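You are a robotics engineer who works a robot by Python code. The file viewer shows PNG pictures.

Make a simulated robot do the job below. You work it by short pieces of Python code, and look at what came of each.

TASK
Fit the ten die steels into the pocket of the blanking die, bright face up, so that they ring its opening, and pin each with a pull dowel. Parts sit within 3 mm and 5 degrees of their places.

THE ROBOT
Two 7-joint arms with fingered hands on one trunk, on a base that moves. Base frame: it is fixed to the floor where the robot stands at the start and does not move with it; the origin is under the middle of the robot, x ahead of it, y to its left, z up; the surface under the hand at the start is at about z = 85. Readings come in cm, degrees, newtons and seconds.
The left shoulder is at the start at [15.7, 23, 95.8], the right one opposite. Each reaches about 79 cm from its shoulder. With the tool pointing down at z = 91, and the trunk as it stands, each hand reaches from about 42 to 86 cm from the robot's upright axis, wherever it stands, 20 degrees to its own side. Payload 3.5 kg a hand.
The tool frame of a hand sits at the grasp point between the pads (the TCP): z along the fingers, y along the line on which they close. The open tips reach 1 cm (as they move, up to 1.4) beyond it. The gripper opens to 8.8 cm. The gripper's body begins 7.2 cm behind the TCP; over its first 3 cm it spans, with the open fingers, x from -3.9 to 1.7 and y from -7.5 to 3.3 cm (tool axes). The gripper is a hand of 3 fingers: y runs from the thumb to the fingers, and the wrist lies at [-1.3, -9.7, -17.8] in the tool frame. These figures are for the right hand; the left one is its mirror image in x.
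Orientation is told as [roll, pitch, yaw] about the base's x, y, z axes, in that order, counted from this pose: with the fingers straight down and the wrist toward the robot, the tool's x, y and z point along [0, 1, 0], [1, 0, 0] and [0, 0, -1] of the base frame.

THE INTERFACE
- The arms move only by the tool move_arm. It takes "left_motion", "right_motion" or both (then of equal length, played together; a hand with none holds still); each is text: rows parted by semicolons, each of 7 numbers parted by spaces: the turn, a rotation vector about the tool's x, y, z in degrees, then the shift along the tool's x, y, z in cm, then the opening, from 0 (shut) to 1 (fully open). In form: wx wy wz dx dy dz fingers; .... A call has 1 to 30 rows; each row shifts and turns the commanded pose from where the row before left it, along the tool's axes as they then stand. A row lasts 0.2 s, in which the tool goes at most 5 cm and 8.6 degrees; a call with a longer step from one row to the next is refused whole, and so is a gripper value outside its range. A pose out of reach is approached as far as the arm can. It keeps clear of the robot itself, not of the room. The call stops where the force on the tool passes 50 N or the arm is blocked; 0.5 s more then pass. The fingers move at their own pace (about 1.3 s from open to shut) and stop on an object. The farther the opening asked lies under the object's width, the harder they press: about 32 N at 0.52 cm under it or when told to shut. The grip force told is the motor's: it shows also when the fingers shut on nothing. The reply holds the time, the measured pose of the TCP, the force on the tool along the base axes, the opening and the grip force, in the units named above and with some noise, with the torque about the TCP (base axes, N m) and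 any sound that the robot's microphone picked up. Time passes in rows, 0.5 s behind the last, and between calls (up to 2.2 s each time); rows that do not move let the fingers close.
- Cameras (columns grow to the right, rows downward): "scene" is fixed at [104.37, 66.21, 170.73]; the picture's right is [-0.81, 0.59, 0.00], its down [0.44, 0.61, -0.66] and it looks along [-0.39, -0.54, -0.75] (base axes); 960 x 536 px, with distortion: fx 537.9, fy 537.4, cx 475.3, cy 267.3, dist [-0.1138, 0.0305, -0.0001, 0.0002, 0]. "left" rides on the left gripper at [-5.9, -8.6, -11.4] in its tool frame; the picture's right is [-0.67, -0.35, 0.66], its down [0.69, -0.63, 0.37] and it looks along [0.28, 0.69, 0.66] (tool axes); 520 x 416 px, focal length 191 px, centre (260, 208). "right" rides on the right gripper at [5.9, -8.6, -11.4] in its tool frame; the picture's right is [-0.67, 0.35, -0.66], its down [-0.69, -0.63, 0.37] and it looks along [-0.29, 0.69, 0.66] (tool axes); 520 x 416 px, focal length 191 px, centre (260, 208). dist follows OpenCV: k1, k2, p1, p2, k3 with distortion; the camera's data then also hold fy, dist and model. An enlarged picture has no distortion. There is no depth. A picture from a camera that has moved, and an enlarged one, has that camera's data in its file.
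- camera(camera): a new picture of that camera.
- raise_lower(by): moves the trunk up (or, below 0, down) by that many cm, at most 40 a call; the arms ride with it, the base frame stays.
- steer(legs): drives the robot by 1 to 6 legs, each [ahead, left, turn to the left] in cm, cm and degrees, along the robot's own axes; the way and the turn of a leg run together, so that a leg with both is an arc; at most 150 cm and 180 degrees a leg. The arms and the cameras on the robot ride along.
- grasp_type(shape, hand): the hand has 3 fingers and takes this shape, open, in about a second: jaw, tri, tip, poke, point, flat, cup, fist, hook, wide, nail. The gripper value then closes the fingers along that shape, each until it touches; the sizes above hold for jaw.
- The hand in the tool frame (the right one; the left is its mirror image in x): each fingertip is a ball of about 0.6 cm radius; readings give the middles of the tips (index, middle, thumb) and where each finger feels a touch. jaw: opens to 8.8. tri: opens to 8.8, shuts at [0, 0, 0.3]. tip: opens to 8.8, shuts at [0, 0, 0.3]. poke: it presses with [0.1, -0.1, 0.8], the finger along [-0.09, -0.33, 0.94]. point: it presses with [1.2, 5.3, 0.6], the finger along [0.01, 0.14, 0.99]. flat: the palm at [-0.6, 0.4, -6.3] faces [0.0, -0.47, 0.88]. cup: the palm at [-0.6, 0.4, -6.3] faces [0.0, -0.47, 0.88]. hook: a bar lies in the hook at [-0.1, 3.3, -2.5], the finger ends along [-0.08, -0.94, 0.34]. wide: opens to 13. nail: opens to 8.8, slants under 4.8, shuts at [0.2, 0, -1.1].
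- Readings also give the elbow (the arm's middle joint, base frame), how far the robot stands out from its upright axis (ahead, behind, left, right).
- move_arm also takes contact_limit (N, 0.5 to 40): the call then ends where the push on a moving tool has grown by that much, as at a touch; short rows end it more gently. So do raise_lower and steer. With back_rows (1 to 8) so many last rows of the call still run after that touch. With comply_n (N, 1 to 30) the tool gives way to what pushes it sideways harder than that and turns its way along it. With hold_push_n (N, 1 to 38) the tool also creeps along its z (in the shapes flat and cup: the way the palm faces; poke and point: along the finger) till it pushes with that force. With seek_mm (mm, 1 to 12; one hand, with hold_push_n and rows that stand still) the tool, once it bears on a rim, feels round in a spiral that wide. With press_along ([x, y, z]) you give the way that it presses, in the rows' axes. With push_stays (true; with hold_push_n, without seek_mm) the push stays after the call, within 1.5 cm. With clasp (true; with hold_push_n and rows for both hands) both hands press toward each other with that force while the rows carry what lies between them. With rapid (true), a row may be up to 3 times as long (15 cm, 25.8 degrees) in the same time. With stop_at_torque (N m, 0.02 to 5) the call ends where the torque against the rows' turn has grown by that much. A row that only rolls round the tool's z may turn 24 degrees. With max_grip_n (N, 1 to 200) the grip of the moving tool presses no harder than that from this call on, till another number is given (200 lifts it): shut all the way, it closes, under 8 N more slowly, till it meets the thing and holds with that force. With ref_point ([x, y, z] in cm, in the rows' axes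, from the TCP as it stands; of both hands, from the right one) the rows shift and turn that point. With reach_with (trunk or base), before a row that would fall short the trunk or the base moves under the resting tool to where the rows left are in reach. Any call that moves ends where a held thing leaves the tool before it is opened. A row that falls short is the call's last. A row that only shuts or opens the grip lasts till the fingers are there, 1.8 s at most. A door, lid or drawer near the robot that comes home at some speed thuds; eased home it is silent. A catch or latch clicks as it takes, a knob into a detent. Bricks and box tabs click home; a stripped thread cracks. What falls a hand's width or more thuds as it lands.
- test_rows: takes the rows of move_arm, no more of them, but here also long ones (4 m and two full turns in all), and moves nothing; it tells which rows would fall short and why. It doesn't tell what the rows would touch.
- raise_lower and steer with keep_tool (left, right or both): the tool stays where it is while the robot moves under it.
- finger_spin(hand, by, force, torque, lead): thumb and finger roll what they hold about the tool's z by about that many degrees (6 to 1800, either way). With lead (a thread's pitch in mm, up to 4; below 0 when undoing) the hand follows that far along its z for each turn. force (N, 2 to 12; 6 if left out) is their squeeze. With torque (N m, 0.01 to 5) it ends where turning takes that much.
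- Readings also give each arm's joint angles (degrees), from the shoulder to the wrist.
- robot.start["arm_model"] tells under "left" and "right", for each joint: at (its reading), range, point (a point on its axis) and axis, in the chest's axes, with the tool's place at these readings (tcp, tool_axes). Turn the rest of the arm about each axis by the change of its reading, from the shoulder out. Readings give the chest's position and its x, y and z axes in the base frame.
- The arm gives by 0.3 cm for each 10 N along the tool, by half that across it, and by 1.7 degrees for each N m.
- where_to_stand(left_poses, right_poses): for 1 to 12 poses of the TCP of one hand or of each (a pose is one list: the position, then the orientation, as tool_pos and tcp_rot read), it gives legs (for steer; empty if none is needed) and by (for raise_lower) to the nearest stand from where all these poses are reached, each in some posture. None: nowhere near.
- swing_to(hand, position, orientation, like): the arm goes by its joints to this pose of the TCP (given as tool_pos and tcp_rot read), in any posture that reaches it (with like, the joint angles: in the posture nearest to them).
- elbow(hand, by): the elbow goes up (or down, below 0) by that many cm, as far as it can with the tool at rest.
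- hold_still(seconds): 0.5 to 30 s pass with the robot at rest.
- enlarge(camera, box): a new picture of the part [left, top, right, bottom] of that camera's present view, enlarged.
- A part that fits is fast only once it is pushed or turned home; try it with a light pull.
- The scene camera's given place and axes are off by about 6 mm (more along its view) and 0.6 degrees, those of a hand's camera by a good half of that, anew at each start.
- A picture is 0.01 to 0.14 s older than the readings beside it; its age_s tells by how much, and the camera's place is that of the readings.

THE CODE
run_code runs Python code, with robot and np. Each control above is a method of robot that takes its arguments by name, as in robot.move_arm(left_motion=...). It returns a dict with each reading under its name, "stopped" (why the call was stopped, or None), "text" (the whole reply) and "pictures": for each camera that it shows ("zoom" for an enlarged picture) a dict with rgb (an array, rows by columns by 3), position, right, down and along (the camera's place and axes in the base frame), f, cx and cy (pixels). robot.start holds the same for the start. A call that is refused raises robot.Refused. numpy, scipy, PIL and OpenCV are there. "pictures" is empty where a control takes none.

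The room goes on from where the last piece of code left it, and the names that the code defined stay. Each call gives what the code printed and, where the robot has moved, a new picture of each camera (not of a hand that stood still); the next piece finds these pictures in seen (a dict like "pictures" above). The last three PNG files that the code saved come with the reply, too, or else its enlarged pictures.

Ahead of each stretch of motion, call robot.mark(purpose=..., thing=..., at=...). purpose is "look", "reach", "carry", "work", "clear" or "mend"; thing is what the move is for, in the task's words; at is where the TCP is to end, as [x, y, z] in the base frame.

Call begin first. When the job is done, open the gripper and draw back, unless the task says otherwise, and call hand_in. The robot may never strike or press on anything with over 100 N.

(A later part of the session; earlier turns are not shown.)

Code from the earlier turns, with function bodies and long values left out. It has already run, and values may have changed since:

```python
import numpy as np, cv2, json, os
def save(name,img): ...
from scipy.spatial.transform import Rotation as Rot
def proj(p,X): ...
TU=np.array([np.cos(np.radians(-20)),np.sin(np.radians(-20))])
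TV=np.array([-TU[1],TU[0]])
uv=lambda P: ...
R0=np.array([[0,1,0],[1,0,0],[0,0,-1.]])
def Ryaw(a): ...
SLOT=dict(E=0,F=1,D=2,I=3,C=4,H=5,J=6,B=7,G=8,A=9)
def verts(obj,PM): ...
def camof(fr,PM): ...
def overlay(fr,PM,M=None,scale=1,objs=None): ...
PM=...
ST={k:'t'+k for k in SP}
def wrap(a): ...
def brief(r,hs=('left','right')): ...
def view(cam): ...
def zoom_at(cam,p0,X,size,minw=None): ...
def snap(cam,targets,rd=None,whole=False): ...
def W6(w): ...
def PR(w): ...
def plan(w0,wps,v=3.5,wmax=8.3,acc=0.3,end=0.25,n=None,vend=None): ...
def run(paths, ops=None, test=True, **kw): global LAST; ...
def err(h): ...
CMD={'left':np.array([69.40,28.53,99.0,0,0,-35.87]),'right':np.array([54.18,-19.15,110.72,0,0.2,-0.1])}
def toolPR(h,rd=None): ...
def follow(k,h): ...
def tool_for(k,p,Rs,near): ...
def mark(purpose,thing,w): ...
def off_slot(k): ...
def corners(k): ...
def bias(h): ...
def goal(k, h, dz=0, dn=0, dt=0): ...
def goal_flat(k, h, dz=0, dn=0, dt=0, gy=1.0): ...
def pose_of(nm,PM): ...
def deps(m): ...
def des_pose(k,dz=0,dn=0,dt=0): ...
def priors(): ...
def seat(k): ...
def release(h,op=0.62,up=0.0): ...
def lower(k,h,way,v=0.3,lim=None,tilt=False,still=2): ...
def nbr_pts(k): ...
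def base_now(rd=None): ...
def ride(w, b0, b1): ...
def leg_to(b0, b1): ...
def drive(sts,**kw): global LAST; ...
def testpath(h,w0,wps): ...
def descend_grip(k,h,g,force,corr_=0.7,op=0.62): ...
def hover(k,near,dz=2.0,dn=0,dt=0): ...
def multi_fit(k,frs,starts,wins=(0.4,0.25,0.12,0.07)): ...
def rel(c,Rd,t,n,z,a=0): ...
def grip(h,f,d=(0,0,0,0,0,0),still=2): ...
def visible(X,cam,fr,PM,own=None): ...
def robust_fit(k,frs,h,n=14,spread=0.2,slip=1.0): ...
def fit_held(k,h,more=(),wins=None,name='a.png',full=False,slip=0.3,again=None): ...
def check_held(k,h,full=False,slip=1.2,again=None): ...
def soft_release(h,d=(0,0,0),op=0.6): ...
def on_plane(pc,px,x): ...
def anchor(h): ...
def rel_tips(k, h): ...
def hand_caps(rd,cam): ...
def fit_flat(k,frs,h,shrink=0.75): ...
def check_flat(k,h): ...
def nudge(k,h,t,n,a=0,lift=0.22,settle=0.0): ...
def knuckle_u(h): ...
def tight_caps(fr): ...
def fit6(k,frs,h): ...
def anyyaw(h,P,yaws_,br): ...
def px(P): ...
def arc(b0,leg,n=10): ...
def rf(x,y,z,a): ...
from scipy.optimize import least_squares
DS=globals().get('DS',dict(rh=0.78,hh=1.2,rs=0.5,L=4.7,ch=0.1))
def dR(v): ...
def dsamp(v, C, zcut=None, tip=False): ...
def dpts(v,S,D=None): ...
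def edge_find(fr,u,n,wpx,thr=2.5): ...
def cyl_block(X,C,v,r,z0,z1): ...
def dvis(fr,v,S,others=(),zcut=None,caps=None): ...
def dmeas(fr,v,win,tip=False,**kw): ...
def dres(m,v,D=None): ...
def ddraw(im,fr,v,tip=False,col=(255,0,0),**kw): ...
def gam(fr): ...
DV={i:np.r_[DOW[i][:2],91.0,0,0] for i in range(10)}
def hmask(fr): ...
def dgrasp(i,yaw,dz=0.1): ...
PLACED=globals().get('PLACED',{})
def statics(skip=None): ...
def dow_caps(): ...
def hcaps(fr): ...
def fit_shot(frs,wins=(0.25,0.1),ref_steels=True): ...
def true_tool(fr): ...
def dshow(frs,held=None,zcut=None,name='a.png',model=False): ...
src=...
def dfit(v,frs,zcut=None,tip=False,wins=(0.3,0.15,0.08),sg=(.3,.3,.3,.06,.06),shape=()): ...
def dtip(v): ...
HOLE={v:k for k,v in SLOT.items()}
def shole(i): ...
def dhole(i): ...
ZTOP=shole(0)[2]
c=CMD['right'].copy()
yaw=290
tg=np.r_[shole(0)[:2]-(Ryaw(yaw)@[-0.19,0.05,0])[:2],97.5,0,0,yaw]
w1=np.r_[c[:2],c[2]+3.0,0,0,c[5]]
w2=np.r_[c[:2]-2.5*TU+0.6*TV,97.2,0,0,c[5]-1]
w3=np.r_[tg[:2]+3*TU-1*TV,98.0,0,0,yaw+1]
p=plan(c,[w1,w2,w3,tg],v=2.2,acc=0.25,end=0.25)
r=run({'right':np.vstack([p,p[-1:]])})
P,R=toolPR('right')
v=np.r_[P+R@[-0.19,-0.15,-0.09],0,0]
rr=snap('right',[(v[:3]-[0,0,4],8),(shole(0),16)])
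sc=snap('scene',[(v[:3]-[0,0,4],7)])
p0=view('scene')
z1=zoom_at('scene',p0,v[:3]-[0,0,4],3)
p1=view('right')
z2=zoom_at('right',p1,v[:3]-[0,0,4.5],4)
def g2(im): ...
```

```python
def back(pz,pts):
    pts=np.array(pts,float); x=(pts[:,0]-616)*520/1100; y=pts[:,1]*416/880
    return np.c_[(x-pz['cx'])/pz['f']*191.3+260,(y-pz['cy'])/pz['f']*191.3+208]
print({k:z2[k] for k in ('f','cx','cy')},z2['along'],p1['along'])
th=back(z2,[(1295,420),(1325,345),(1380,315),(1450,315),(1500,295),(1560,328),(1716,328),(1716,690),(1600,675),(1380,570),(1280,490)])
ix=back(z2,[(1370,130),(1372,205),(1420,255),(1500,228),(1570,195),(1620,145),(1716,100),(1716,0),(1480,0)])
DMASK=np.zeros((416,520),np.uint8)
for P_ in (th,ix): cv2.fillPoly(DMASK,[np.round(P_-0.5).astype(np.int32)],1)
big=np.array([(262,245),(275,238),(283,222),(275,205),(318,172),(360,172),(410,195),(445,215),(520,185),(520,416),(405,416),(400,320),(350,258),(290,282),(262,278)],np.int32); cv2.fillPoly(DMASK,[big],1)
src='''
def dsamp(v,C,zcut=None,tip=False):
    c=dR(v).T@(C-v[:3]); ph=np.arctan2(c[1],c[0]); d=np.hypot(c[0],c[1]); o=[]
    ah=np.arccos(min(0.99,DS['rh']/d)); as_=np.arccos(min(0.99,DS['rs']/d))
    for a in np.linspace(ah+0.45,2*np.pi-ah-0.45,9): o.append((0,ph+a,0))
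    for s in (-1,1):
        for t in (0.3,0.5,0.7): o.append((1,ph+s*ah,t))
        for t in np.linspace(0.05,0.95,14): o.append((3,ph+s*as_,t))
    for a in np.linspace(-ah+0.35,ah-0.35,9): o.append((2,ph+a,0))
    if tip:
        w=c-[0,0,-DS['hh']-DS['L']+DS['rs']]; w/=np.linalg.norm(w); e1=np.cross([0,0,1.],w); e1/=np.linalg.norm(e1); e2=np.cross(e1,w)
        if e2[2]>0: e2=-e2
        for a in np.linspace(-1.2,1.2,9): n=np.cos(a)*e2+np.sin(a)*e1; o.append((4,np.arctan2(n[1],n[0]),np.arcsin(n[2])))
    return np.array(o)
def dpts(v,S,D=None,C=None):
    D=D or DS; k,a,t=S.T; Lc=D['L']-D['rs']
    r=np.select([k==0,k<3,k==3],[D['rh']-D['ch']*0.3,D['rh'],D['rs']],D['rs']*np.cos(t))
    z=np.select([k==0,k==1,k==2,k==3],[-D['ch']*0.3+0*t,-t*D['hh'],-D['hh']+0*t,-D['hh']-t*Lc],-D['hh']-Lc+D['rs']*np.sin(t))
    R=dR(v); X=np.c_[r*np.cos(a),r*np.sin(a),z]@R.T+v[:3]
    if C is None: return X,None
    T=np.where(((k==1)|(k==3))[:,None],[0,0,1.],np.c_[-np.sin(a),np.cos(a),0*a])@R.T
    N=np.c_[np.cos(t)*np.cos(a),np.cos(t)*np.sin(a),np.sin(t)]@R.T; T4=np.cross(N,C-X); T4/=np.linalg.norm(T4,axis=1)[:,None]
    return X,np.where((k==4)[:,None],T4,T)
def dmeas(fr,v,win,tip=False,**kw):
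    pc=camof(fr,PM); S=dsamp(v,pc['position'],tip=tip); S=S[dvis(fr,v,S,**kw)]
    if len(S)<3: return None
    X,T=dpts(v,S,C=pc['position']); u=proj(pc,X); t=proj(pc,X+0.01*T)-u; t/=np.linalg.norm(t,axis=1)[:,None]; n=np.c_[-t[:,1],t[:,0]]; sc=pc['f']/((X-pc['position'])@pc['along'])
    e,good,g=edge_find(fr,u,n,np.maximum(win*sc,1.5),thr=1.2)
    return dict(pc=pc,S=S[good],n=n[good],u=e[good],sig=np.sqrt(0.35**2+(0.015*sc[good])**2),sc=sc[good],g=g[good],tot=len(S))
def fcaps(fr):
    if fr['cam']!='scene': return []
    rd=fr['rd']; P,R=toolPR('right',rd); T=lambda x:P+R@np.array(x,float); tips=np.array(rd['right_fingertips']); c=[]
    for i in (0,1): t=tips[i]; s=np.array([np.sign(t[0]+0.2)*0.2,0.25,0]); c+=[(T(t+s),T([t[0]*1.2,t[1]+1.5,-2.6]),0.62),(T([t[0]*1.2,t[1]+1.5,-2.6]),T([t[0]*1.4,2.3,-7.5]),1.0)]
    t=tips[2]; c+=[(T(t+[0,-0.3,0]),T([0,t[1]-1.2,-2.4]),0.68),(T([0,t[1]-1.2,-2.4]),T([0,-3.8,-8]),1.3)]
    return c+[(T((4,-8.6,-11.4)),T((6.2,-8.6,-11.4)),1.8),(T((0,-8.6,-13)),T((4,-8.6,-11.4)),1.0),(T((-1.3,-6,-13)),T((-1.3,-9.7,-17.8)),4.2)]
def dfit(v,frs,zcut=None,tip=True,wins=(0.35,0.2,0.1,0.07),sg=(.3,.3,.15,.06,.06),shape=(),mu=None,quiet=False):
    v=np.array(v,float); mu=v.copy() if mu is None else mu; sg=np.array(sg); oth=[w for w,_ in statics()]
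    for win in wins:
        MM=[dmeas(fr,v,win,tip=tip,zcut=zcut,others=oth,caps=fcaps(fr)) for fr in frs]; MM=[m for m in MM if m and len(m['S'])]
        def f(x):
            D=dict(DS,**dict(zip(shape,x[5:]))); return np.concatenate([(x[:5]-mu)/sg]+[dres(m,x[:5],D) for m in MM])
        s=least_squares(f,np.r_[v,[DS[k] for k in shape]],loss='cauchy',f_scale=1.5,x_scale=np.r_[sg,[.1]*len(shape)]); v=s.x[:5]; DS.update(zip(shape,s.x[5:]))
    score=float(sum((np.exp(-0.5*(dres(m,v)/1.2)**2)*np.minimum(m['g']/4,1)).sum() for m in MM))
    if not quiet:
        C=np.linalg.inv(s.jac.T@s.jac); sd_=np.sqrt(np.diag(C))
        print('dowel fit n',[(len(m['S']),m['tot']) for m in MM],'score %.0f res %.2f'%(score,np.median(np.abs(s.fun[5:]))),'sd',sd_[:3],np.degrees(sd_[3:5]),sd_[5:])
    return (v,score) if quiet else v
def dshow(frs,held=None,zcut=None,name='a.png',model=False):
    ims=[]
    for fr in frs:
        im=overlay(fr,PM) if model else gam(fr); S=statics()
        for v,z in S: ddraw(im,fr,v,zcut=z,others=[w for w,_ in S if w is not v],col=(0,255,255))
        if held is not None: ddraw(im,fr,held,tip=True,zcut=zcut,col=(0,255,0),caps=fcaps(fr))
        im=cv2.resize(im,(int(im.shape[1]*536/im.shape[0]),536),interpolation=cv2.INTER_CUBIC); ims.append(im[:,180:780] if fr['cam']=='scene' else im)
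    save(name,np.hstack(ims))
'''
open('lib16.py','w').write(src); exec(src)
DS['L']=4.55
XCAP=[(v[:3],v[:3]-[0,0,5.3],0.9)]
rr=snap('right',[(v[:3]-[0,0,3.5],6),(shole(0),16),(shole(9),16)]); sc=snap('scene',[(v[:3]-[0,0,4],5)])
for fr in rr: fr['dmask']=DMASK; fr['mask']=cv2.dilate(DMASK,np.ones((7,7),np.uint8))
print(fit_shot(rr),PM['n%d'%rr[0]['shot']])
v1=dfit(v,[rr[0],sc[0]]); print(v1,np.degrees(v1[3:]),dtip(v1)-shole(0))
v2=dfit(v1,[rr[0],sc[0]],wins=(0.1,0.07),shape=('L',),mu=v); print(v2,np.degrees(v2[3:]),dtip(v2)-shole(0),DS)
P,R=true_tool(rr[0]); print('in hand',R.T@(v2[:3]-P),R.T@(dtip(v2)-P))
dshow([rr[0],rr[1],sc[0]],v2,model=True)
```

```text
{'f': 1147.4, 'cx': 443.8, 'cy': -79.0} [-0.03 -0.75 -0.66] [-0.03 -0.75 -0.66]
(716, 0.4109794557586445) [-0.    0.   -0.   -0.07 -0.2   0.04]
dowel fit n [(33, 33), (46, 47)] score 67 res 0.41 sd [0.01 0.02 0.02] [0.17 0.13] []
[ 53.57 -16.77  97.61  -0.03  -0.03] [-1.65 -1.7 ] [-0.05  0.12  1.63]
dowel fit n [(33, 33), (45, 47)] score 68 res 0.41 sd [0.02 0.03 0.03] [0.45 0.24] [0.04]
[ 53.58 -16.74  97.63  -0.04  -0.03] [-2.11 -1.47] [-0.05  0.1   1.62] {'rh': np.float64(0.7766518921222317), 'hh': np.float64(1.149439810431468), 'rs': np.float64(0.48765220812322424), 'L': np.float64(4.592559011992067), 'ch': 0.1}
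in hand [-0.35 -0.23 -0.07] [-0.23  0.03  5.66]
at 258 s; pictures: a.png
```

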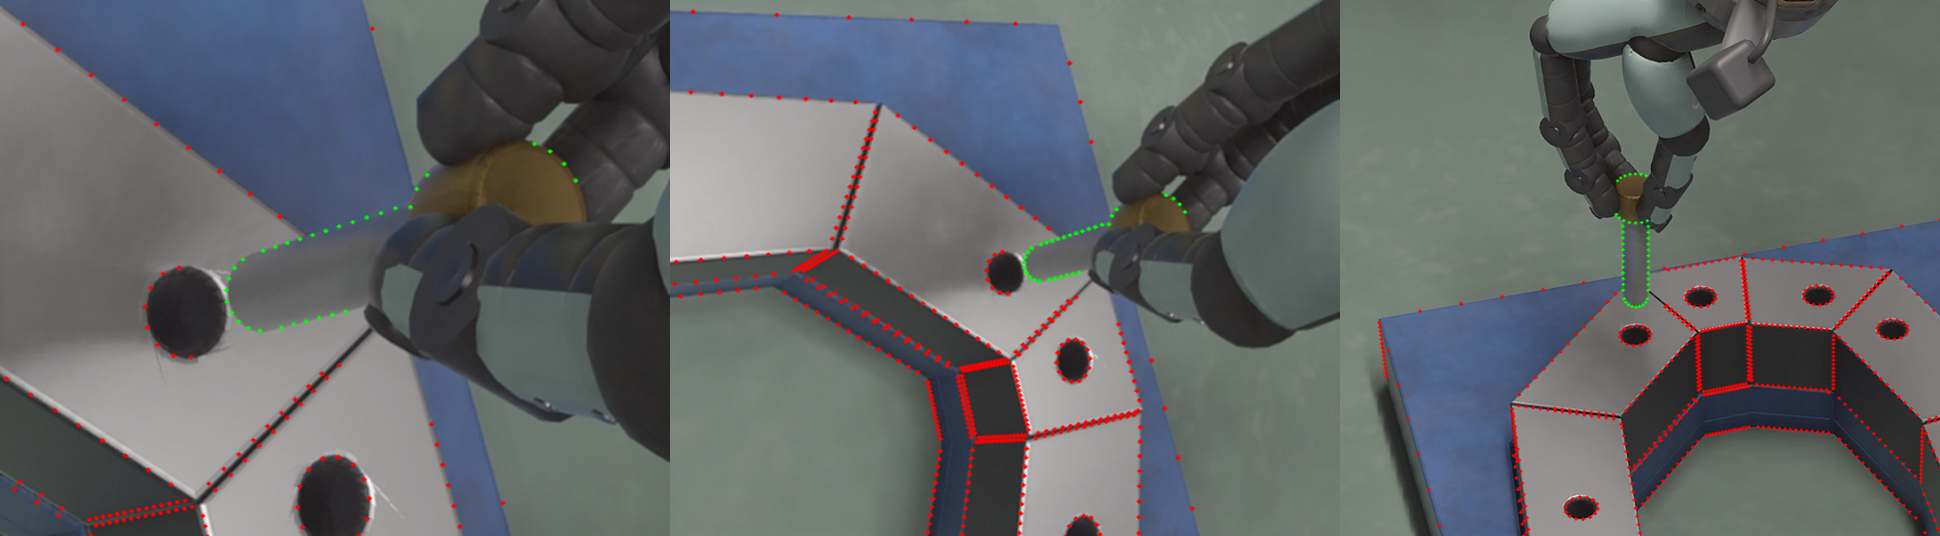

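```python
DS['L']=4.57
src='''
def dgoal(v,xy,ztip,share=1.0):
    D=Rot.from_rotvec(-share*np.array([v[3],v[4],0])).as_matrix(); P,R=PR(CMD['right'])
    e=Rot.from_matrix(D@R@R0.T).as_euler('xyz',degrees=True); e[2]=CMD['right'][5]+wrap(e[2]-CMD['right'][5])
    return np.r_[np.r_[xy[:2],ztip]+D@(P-dtip(v)),e]
def dlook(v,i,zcut=None,wins=(0.35,0.2,0.1,0.07),multi=0,show=True):
    global XCAP
    XCAP=[(v[:3],dtip(v),0.9)]; mid=v[:3]-[0,0,3.5] if zcut is None else v[:3]-[0,0,1.0]
    cen_=np.r_[PM['H'].reshape(-1,2).mean(0),90]
    rr=snap('right',[(mid,6),(shole(i),16),(cen_,22)]); sc=snap('scene',[(mid,5)])
    for fr in rr: fr['dmask']=DMASK; fr['mask']=cv2.dilate(DMASK,np.ones((7,7),np.uint8))
    q=fit_shot(rr); frs=[rr[0],sc[0]]; mu=v.copy()
    if multi:
        rng=np.random.default_rng(0); res=[dfit(v+(np.r_[rng.normal(0,0.08,3),rng.normal(0,0.04,2)] if j else 0),frs,zcut=zcut,mu=mu,quiet=True,wins=wins) for j in range(multi)]
        res.sort(key=lambda x:-x[1]); print([round(x[1]) for x in res]); v=res[0][0]; wins=(0.07,)
    v=dfit(v,frs,zcut=zcut,mu=mu,wins=wins); P,R=true_tool(rr[0])
    print('shot',q,'tool true-meas',P-toolPR('right')[0],'in hand: head',R.T@(v[:3]-P),'tip',R.T@(dtip(v)-P))
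    print('tilt',np.degrees(v[3:]),'tip off steel hole',dtip(v)-shole(i),'off die hole',(dtip(v)-dhole(i))[:2],'head off',(v[:2]-shole(i)[:2]),'gap under head %.2f'%(v[2]-DS['hh']-ZTOP))
    if show: dshow([rr[0],rr[1],sc[0]],v,zcut=zcut,model=True)
    return v,rr,sc
def dinh(v): P,R=toolPR('right'); return R.T@(v[:3]-P),R.T@dR(v)[:,2]
def dfollow(ih):
    P,R=toolPR('right'); a=R@ih[1]; return np.r_[P+R@ih[0],-a[1],a[0]]
'''
open('lib17.py','w').write(src); exec(src)
v=(v1+v2)/2; ih=dinh(v); print(dfollow(ih),v)
g1=dgoal(v,shole(0),ZTOP+0.5); g2_=dgoal(v,dhole(0),ZTOP-2.5); g3=dgoal(v,dhole(0),ZTOP-DS['L']+0.15)
p=plan(CMD['right'],[g1,g2_,g3],v=0.45,wmax=1.2,acc=0.5,end=0.3); print(p)
mark('carry','pull dowel',g3)
r=run({'right':np.vstack([p,p[-1:],p[-1:]])},contact_limit=6); brief(r,['right']); err('right')
v,rr,sc=dlook(dfollow(ih),0,zcut=ZTOP+0.1)
```

```text
[ 53.57 -16.75  97.62  -0.03  -0.03] [ 53.57 -16.75  97.62  -0.03  -0.03]
[[ 53.94 -16.93  97.5    0.     0.   290.  ]
 [ 53.99 -17.    97.35  -0.2    0.54 290.  ]
 [ 54.08 -17.14  96.98  -0.59   1.6  289.99]
 [ 54.14 -17.22  96.56  -0.82   2.24 289.98]
 [ 54.15 -17.22  96.13  -0.85   2.31 289.98]
 [ 54.15 -17.22  95.69  -0.85   2.31 289.98]
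 [ 54.15 -17.21  95.26  -0.85   2.31 289.98]
 [ 54.15 -17.21  94.82  -0.85   2.31 289.98]
 [ 54.15 -17.2   94.39  -0.85   2.31 289.98]
 [ 54.15 -17.19  93.96  -0.85   2.31 289.98]
 [ 54.15 -17.19  93.52  -0.85   2.31 289.98]
 [ 54.15 -17.19  93.09  -0.85   2.31 289.98]
 [ 54.15 -17.19  92.66  -0.85   2.31 289.98]
 [ 54.15 -17.19  92.22  -0.85   2.31 289.98]
 [ 54.15 -17.19  91.83  -0.85   2.31 289.98]
 [ 54.15 -17.19  91.57  -0.85   2.31 289.98]
 [ 54.15 -17.19  91.44  -0.85   2.31 289.98]]
t 261.8 stopped None {}
right [54.09, -17.13, 91.42] [-1.2, 2.4, -69.8] F [1.1, 0.4, -0.9] T [0.0, -0.03, 0.04] open 0.8 grip 10.2 
   q [128.4, 56.9, -111.0, 114.2, -130.1, 93.3, -88.1] tips [[0.49, 0.62, 0.24], [-1.0, 0.8, 0.33], [0.14, -1.16, 0.17]]
   left_mean force [0.05, -0.05, -0.76]
   right_mean force [0.46, 0.1, -0.52]
   right_touch [[0.21, 0.41, 0.35], [-0.8, 0.56, 0.32], [-0.07, -1.03, 0.19]]
   right joints allow a turn about the tool's z of [270.0, -70.0]
right meas-cmd [-0.06  0.06 -0.02 -0.35  0.09  0.22]
dowel fit n [(7, 7), (10, 11)] score 15 res 0.52 sd [0.04 0.06 0.05] [1.81 2.26] []
shot (699, 0.5390220957035222) tool true-meas [ 0.09 -0.03  0.  ] in hand: head [-0.62 -0.08 -0.18] tip [-0.09 -1.49  5.34]
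tilt [17.06  1.88] tip off steel hole [-0.39  1.42 -4.12] off die hole [-0.39  1.38] head off [-0.2  -0.26] gap under head 0.19
at 262 s; pictures: scene, right, a.png
```

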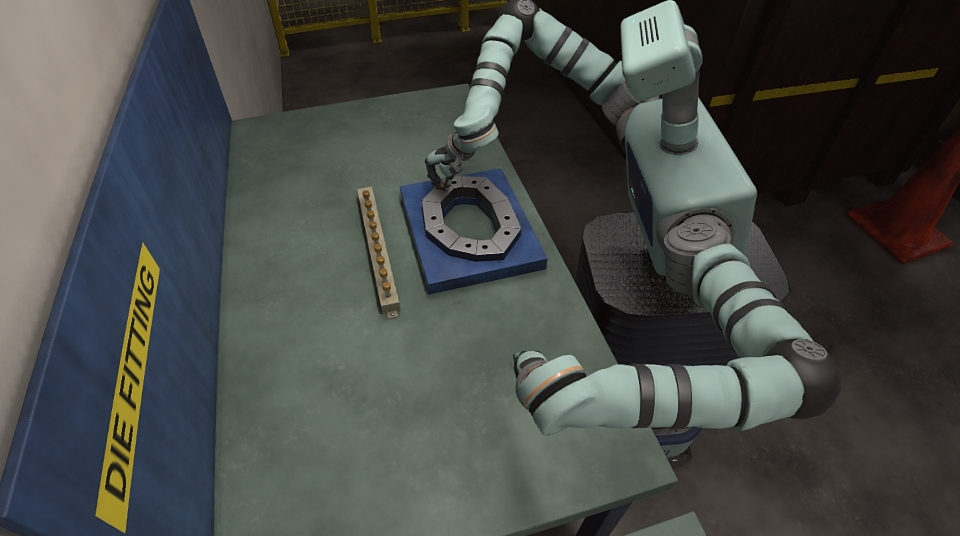

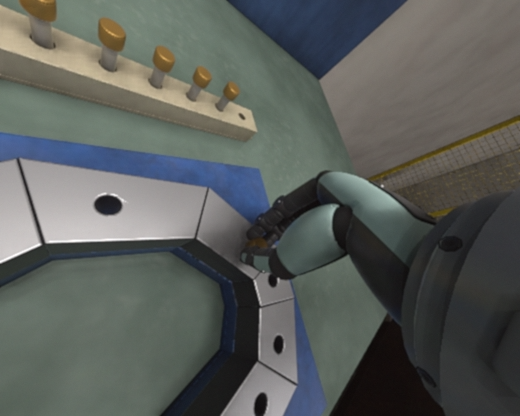

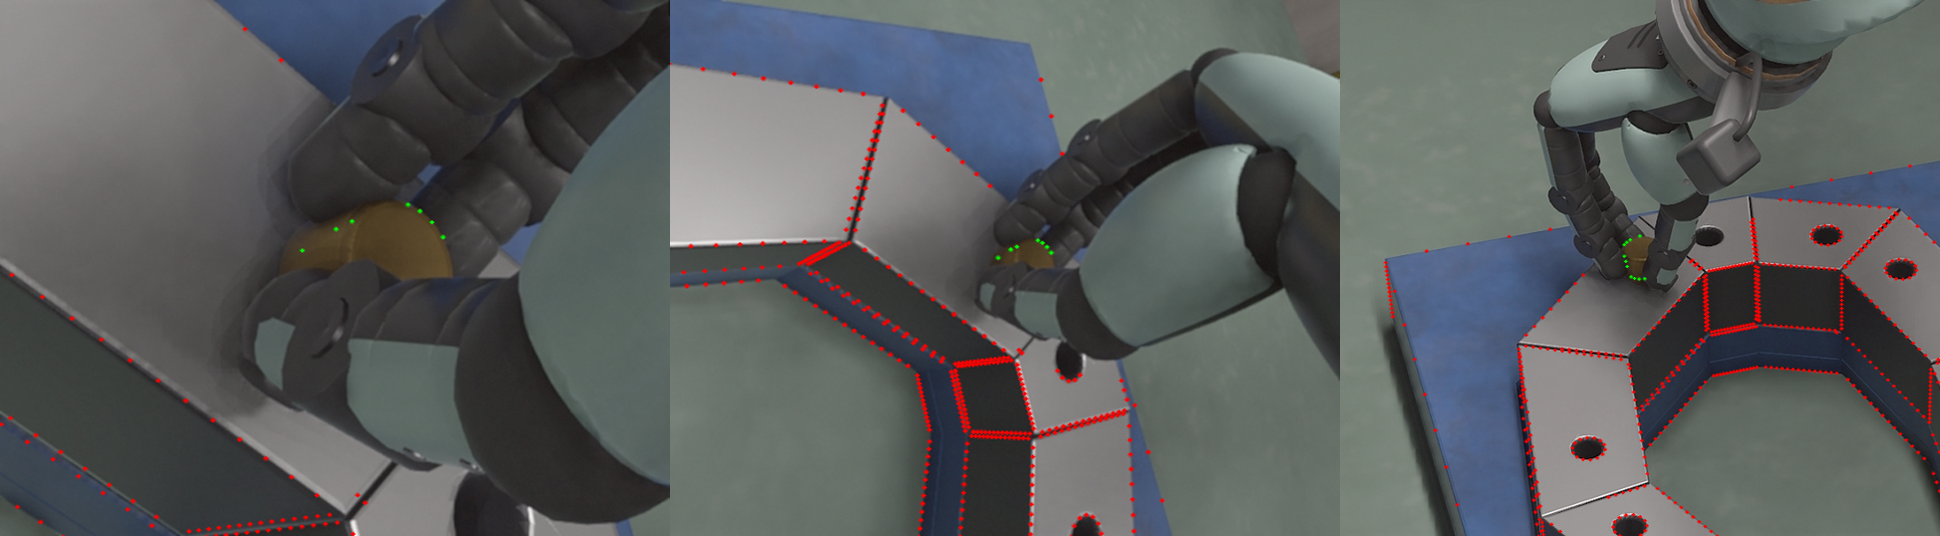

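```python
c=CMD['right'].copy(); dzv=np.array([0,0,1.,0,0,0])
mark('work','pull dowel',c-0.2*dzv)
r=run({'right':np.array([c,c-0.2*dzv,c-0.4*dzv,c-0.55*dzv]+[c-0.55*dzv]*3)},test=False); brief(r,['right']); err('right'); print(r['text'][-400:])
p0=view('scene'); z1=zoom_at('scene',p0,shole(0),3); p1=view('right'); z2=zoom_at('right',p1,shole(0),4)
save('a.png',np.hstack([cv2.resize(g2(z1['rgb'])[60:460,340:620],None,fx=2.2,fy=2.2,interpolation=cv2.INTER_CUBIC),cv2.resize(g2(z2['rgb']),(1100,880),interpolation=cv2.INTER_CUBIC)]))
```

```text
t 263.1 stopped None {}
right [54.07, -16.95, 91.38] [-1.0, 2.1, -69.8] F [-0.3, 0.1, 9.1] T [-0.01, -0.02, 0.0] open 0.79 grip 15.0 
   q [128.1, 56.9, -111.1, 114.1, -130.5, 93.1, -87.9] tips [[0.6, 0.48, 0.31], [-0.97, 0.76, 0.33], [0.04, -1.31, 0.2]]
   left_mean force [0.1, 0.15, -0.01]
   right_mean force [0.43, -0.27, 9.53]
   right_touch [[0.49, 0.4, 0.52], [-0.71, 0.67, 0.5], [-0.08, -0.97, 0.16]]
   right joints allow a turn about the tool's z of [270.0, -80.0]
right meas-cmd [-0.08  0.24  0.49 -0.15 -0.21  0.22]
, 56.9, -111.1, 114.1, -130.5, 93.1, -87.9]
right_elbow: [27.74, -22.68, 121.93]
right joints allow a turn about the tool's z of: [270.0, -80.0]
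trunk travel left (down, up): [-15.1, 30.3]
robot x, y, heading: [18.26, 25.15, -33.1]
stands out: [57.3, 26.4, 59.8, 42.2]
chest position: [21.95, 23.06, 106.81]
chest axes: [[0.8135, -0.5279, -0.244], [0.544, 0.8391, -0.0015], [0.2055, -0.1315, 0.9698]]
at 263 s; pictures: scene, a.png
```

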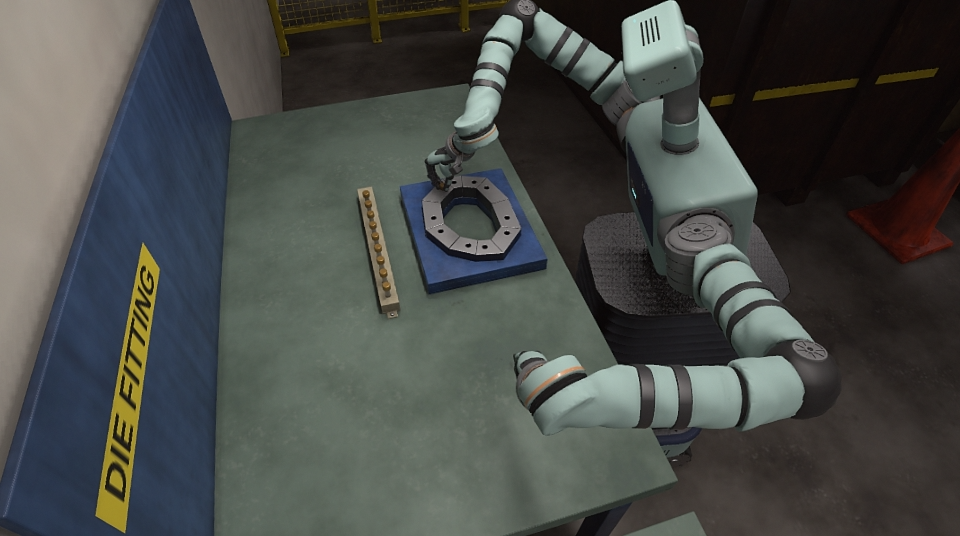

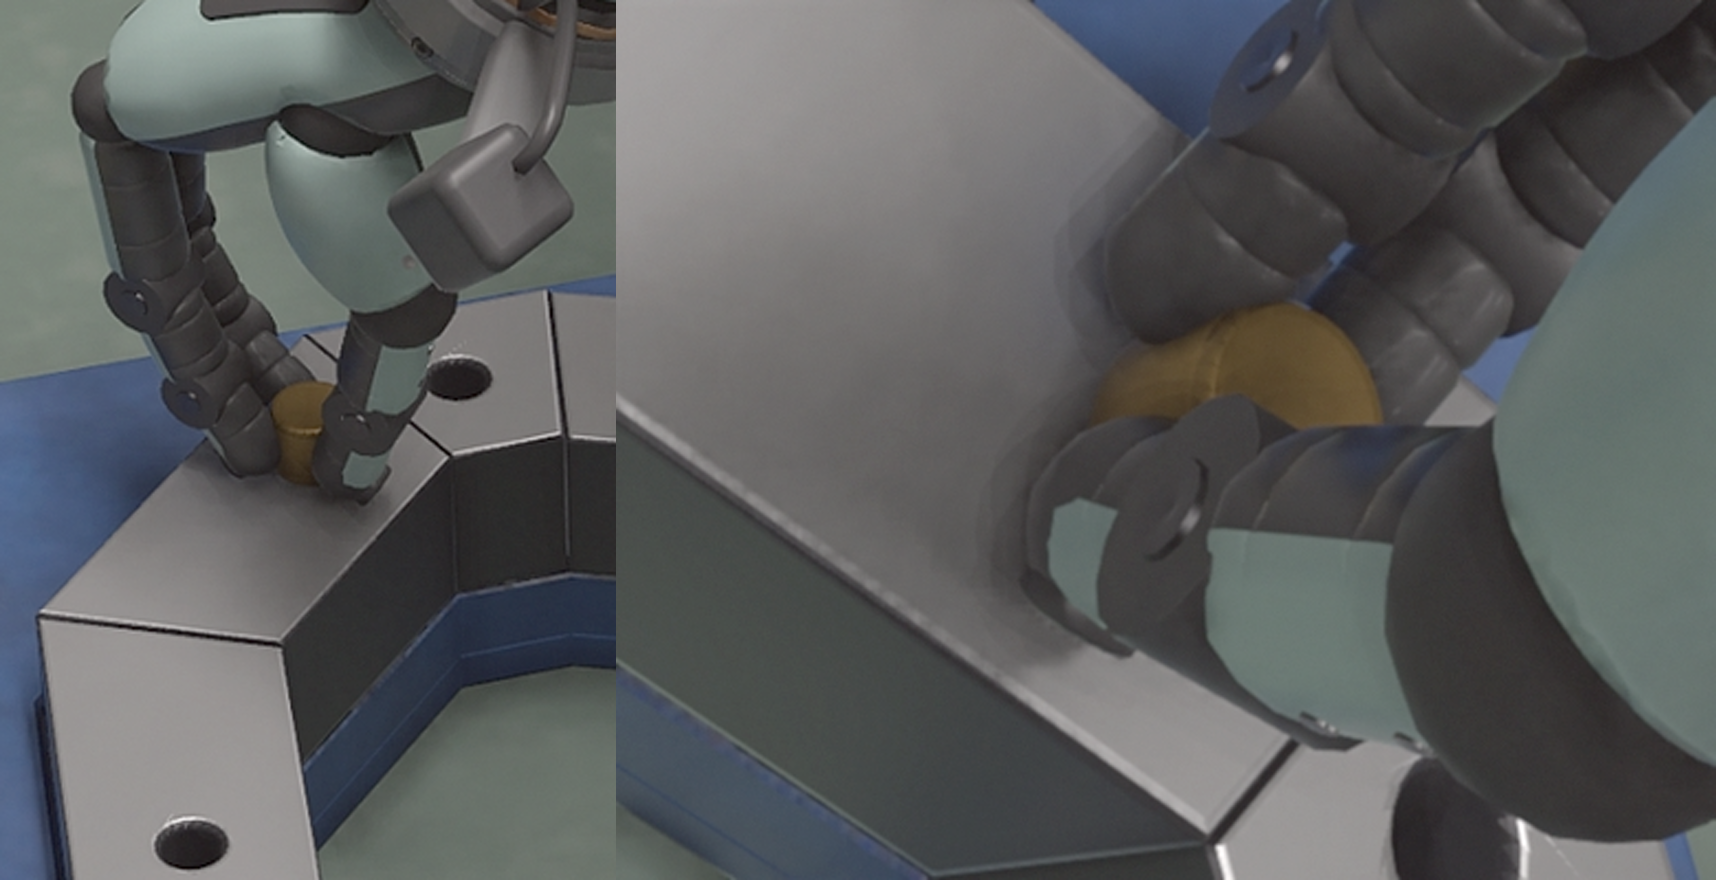

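```python
c1=CMD['right'].copy(); mark('work','pull dowel',c1+0.8*dzv)
r=run({'right':np.array([c1,c1+0.4*dzv,c1+0.8*dzv]+[c1+0.8*dzv]*3)},test=False); brief(r,['right']); err('right')
p0=view('scene'); z1=zoom_at('scene',p0,shole(0),3); p1=view('right'); z2=zoom_at('right',p1,shole(0),4)
save('a.png',np.hstack([cv2.resize(g2(z1['rgb'])[60:460,340:620],None,fx=2.2,fy=2.2,interpolation=cv2.INTER_CUBIC),cv2.resize(g2(z2['rgb']),(1100,880),interpolation=cv2.INTER_CUBIC)]))
```

```text
t 264.6 stopped None {}
right [54.01, -17.04, 91.81] [-1.0, 2.4, -69.8] F [2.9, -0.7, -0.5] T [-0.01, -0.08, 0.01] open 0.79 grip 10.7 
   q [128.8, 57.1, -110.9, 114.4, -129.9, 93.5, -88.4] tips [[0.5, 0.62, 0.25], [-1.06, 0.9, 0.25], [0.04, -1.15, 0.19]]
   left_mean force [0.03, 0.25, 0.16]
   right_mean force [1.71, -0.67, -0.89]
   right_touch [[0.16, 0.36, 0.32], [-0.84, 0.64, 0.37], [-0.07, -0.79, 0.19]]
   right joints allow a turn about the tool's z of [270.0, -70.0]
right meas-cmd [-0.14  0.15  0.12 -0.15  0.09  0.22]
at 265 s; pictures: scene, right, a.png
```

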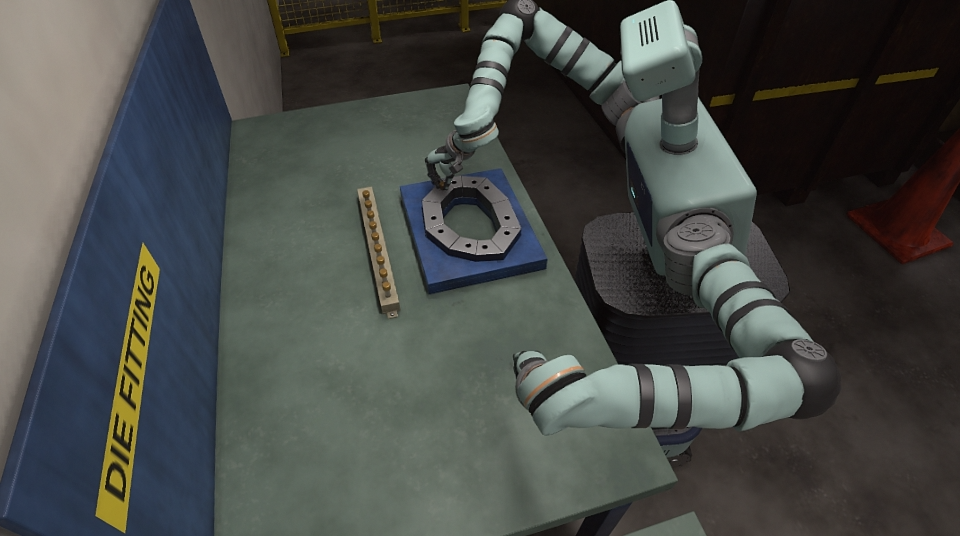

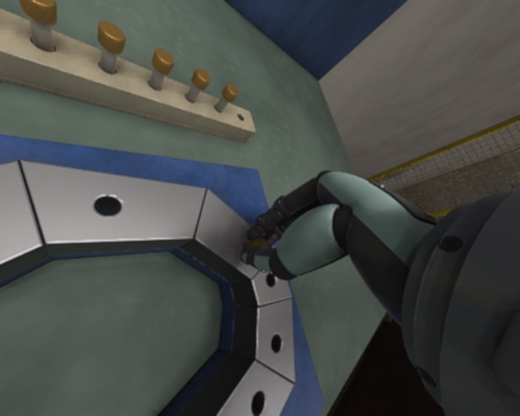

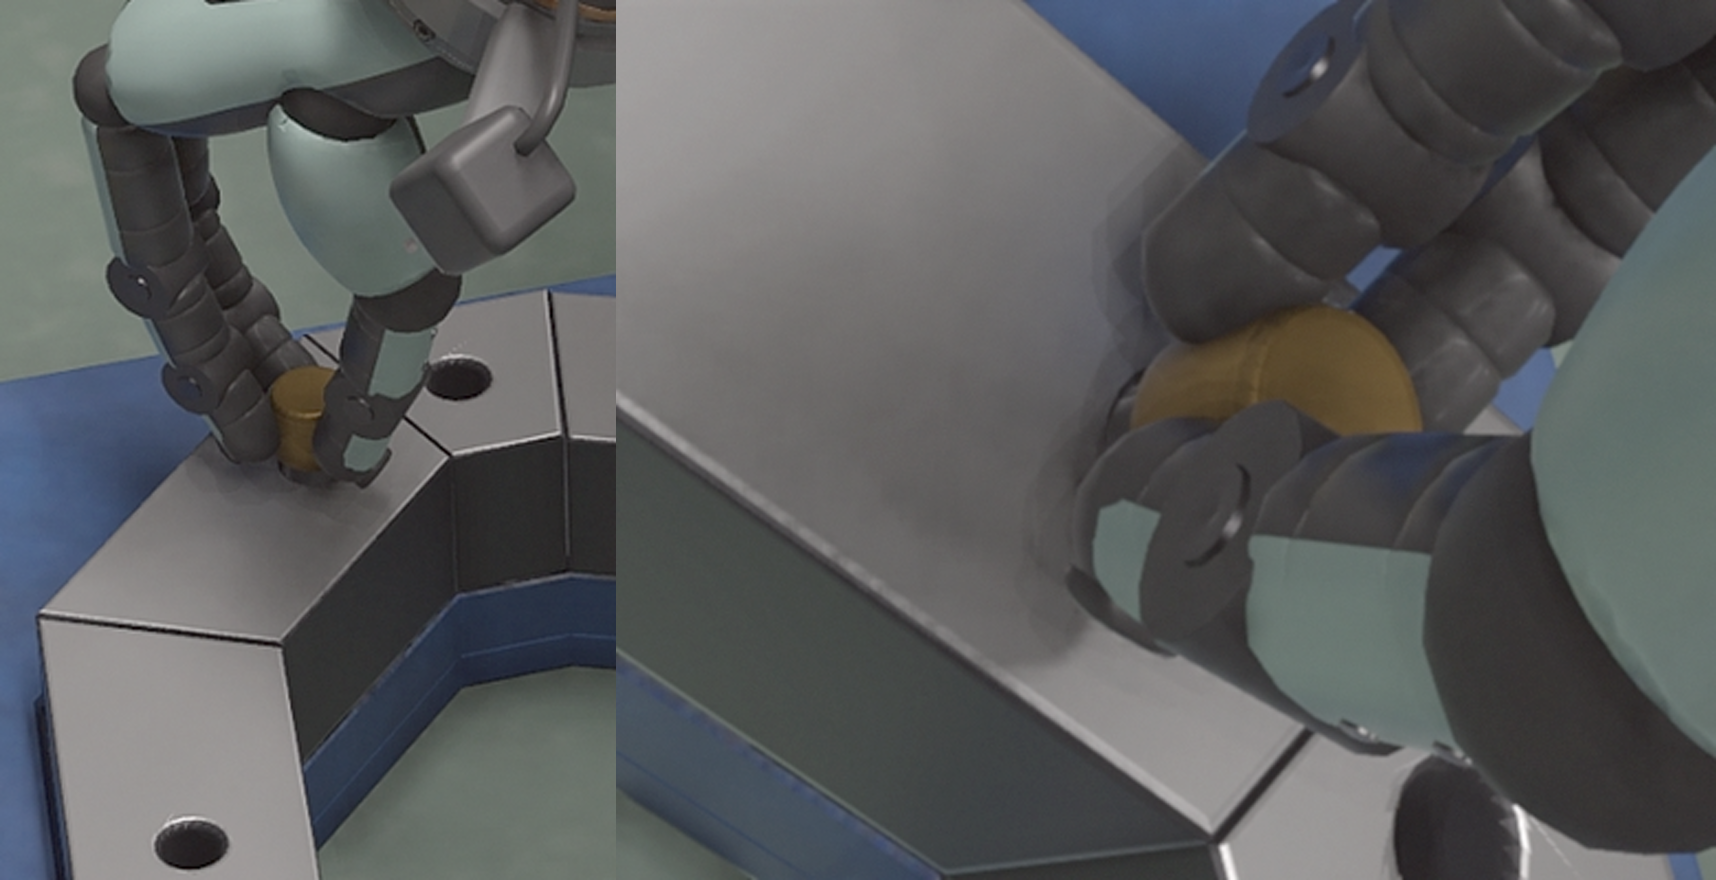

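```python
c2=CMD['right'].copy(); mark('work','pull dowel',c2-0.5*dzv); sh=np.array([0.05,-0.05,0,0,0,0])
r=run({'right':np.array([c2,c2-0.45*dzv+sh,c2-0.9*dzv+sh,c2-0.9*dzv+sh,c2-0.9*dzv+sh])},test=False); brief(r,['right'])
c3=CMD['right'].copy(); mark('clear','pull dowel',c3+3*dzv)
r=run({'right':np.array([c3,c3+0.7*dzv,c3+0.9*dzv,c3+0.9*dzv])},{'right':[0,0.34]},test=False) if False else None
r=run({'right':np.array([c3,c3+0.5*dzv,c3+0.7*dzv,c3+0.8*dzv])},{'right':[0.34]},test=False); brief(r,['right'])
```

```text
t 265.5 stopped None {}
right [54.2, -16.97, 91.34] [-0.8, 2.0, -69.9] F [2.0, -1.5, 13.1] T [-0.07, -0.12, -0.03] open 0.9 grip 14.9 
   q [128.1, 56.7, -111.1, 114.0, -130.6, 93.1, -87.7] tips [[0.43, 0.54, 0.19], [-1.01, 0.81, 0.24], [0.04, -1.15, 0.19]]
   left_mean force [0.24, -0.21, -0.13]
   right_mean force [1.48, -2.37, 11.79]
   right_touch [[0.5, 0.41, 0.52], [-0.82, 0.52, 0.46], [-0.1, -0.87, 0.12]]
   right joints allow a turn about the tool's z of [270.0, -80.0]
t 266.7 stopped None {}
right [54.07, -17.19, 91.59] [-1.0, 2.3, -69.8] F [-0.2, 0.0, -0.6] T [0.01, 0.01, 0.02] open 3.11 grip 0.1 
   q [128.7, 57.2, -111.0, 114.2, -129.9, 93.4, -88.5] tips [[0.49, 2.14, 0.34], [-0.97, 1.95, 0.26], [-0.02, -2.33, 0.26]]
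   right joints allow a turn about the tool's z of [270.0, -70.0]
at 267 s; pictures: scene, right
```

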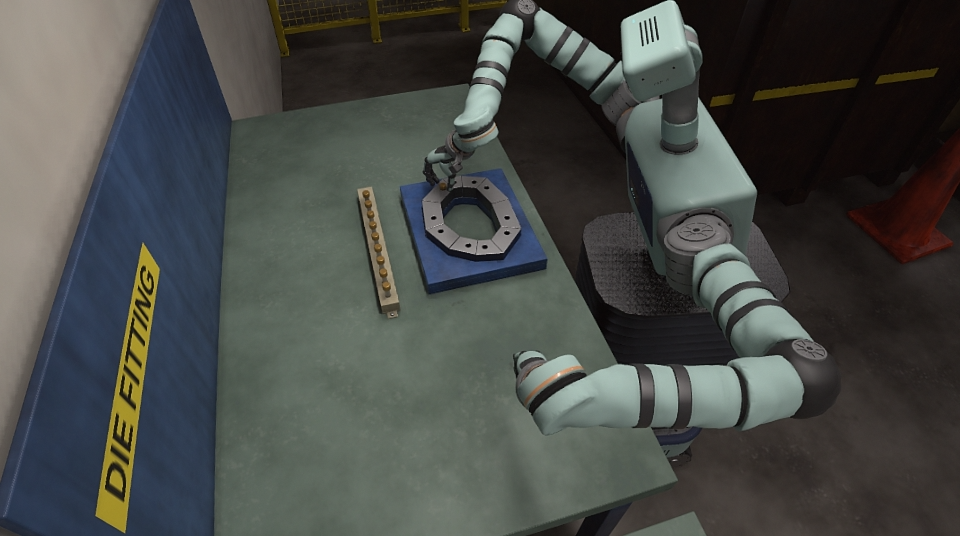

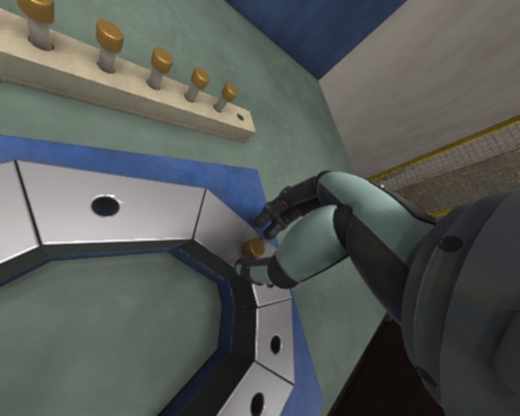

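```python
src='''
def dseat(i,show=True):
    global XCAP
    v=np.r_[shole(i)[:2],ZTOP+DS['hh']+0.02,0,0]; XCAP=[(v[:3],v[:3]-[0,0,1],1.1)]; cen_=np.r_[PM['H'].reshape(-1,2).mean(0),90]
    rr=snap('right',[(v[:3]-[0,0,.5],5),(shole(i),16),(cen_,22)]); sc=snap('scene',[(v[:3]-[0,0,1],5)])
    q=fit_shot(rr); rr[0]['dmask']=None
    v=dfit(v,[rr[0],sc[0]],zcut=ZTOP-0.3,tip=False,wins=(0.2,0.1,0.07),sg=(.1,.1,.3,.005,.005)); XCAP=[]
    print('dowel',i,'head off steel hole',v[:2]-shole(i)[:2],'off die hole',v[:2]-dhole(i)[:2],'gap under head %.2f'%(v[2]-DS['hh']-ZTOP))
    if show: dshow([rr[0],rr[1],sc[0]],v,zcut=ZTOP-0.3,model=True)
    PLACED[i]=v; return rr,sc
'''
open('lib18.py','w').write(src); exec(src)
rr,sc=dseat(0)
save('b.png',np.hstack([cv2.resize(g2(sc[0]['p']['rgb'])[100:400,380:580],None,fx=2.93,fy=880/300,interpolation=cv2.INTER_CUBIC),cv2.resize(g2(rr[0]['p']['rgb']),(1100,880),interpolation=cv2.INTER_CUBIC)]))
```

```text
dowel fit n [(23, 24), (24, 24)] score 42 res 0.27 sd [0.01 0.02 0.02] [0.28 0.28] []
dowel 0 head off steel hole [-0.07 -0.05] off die hole [-0.08 -0.08] gap under head 0.07
at 267 s; pictures: a.png, b.png
```

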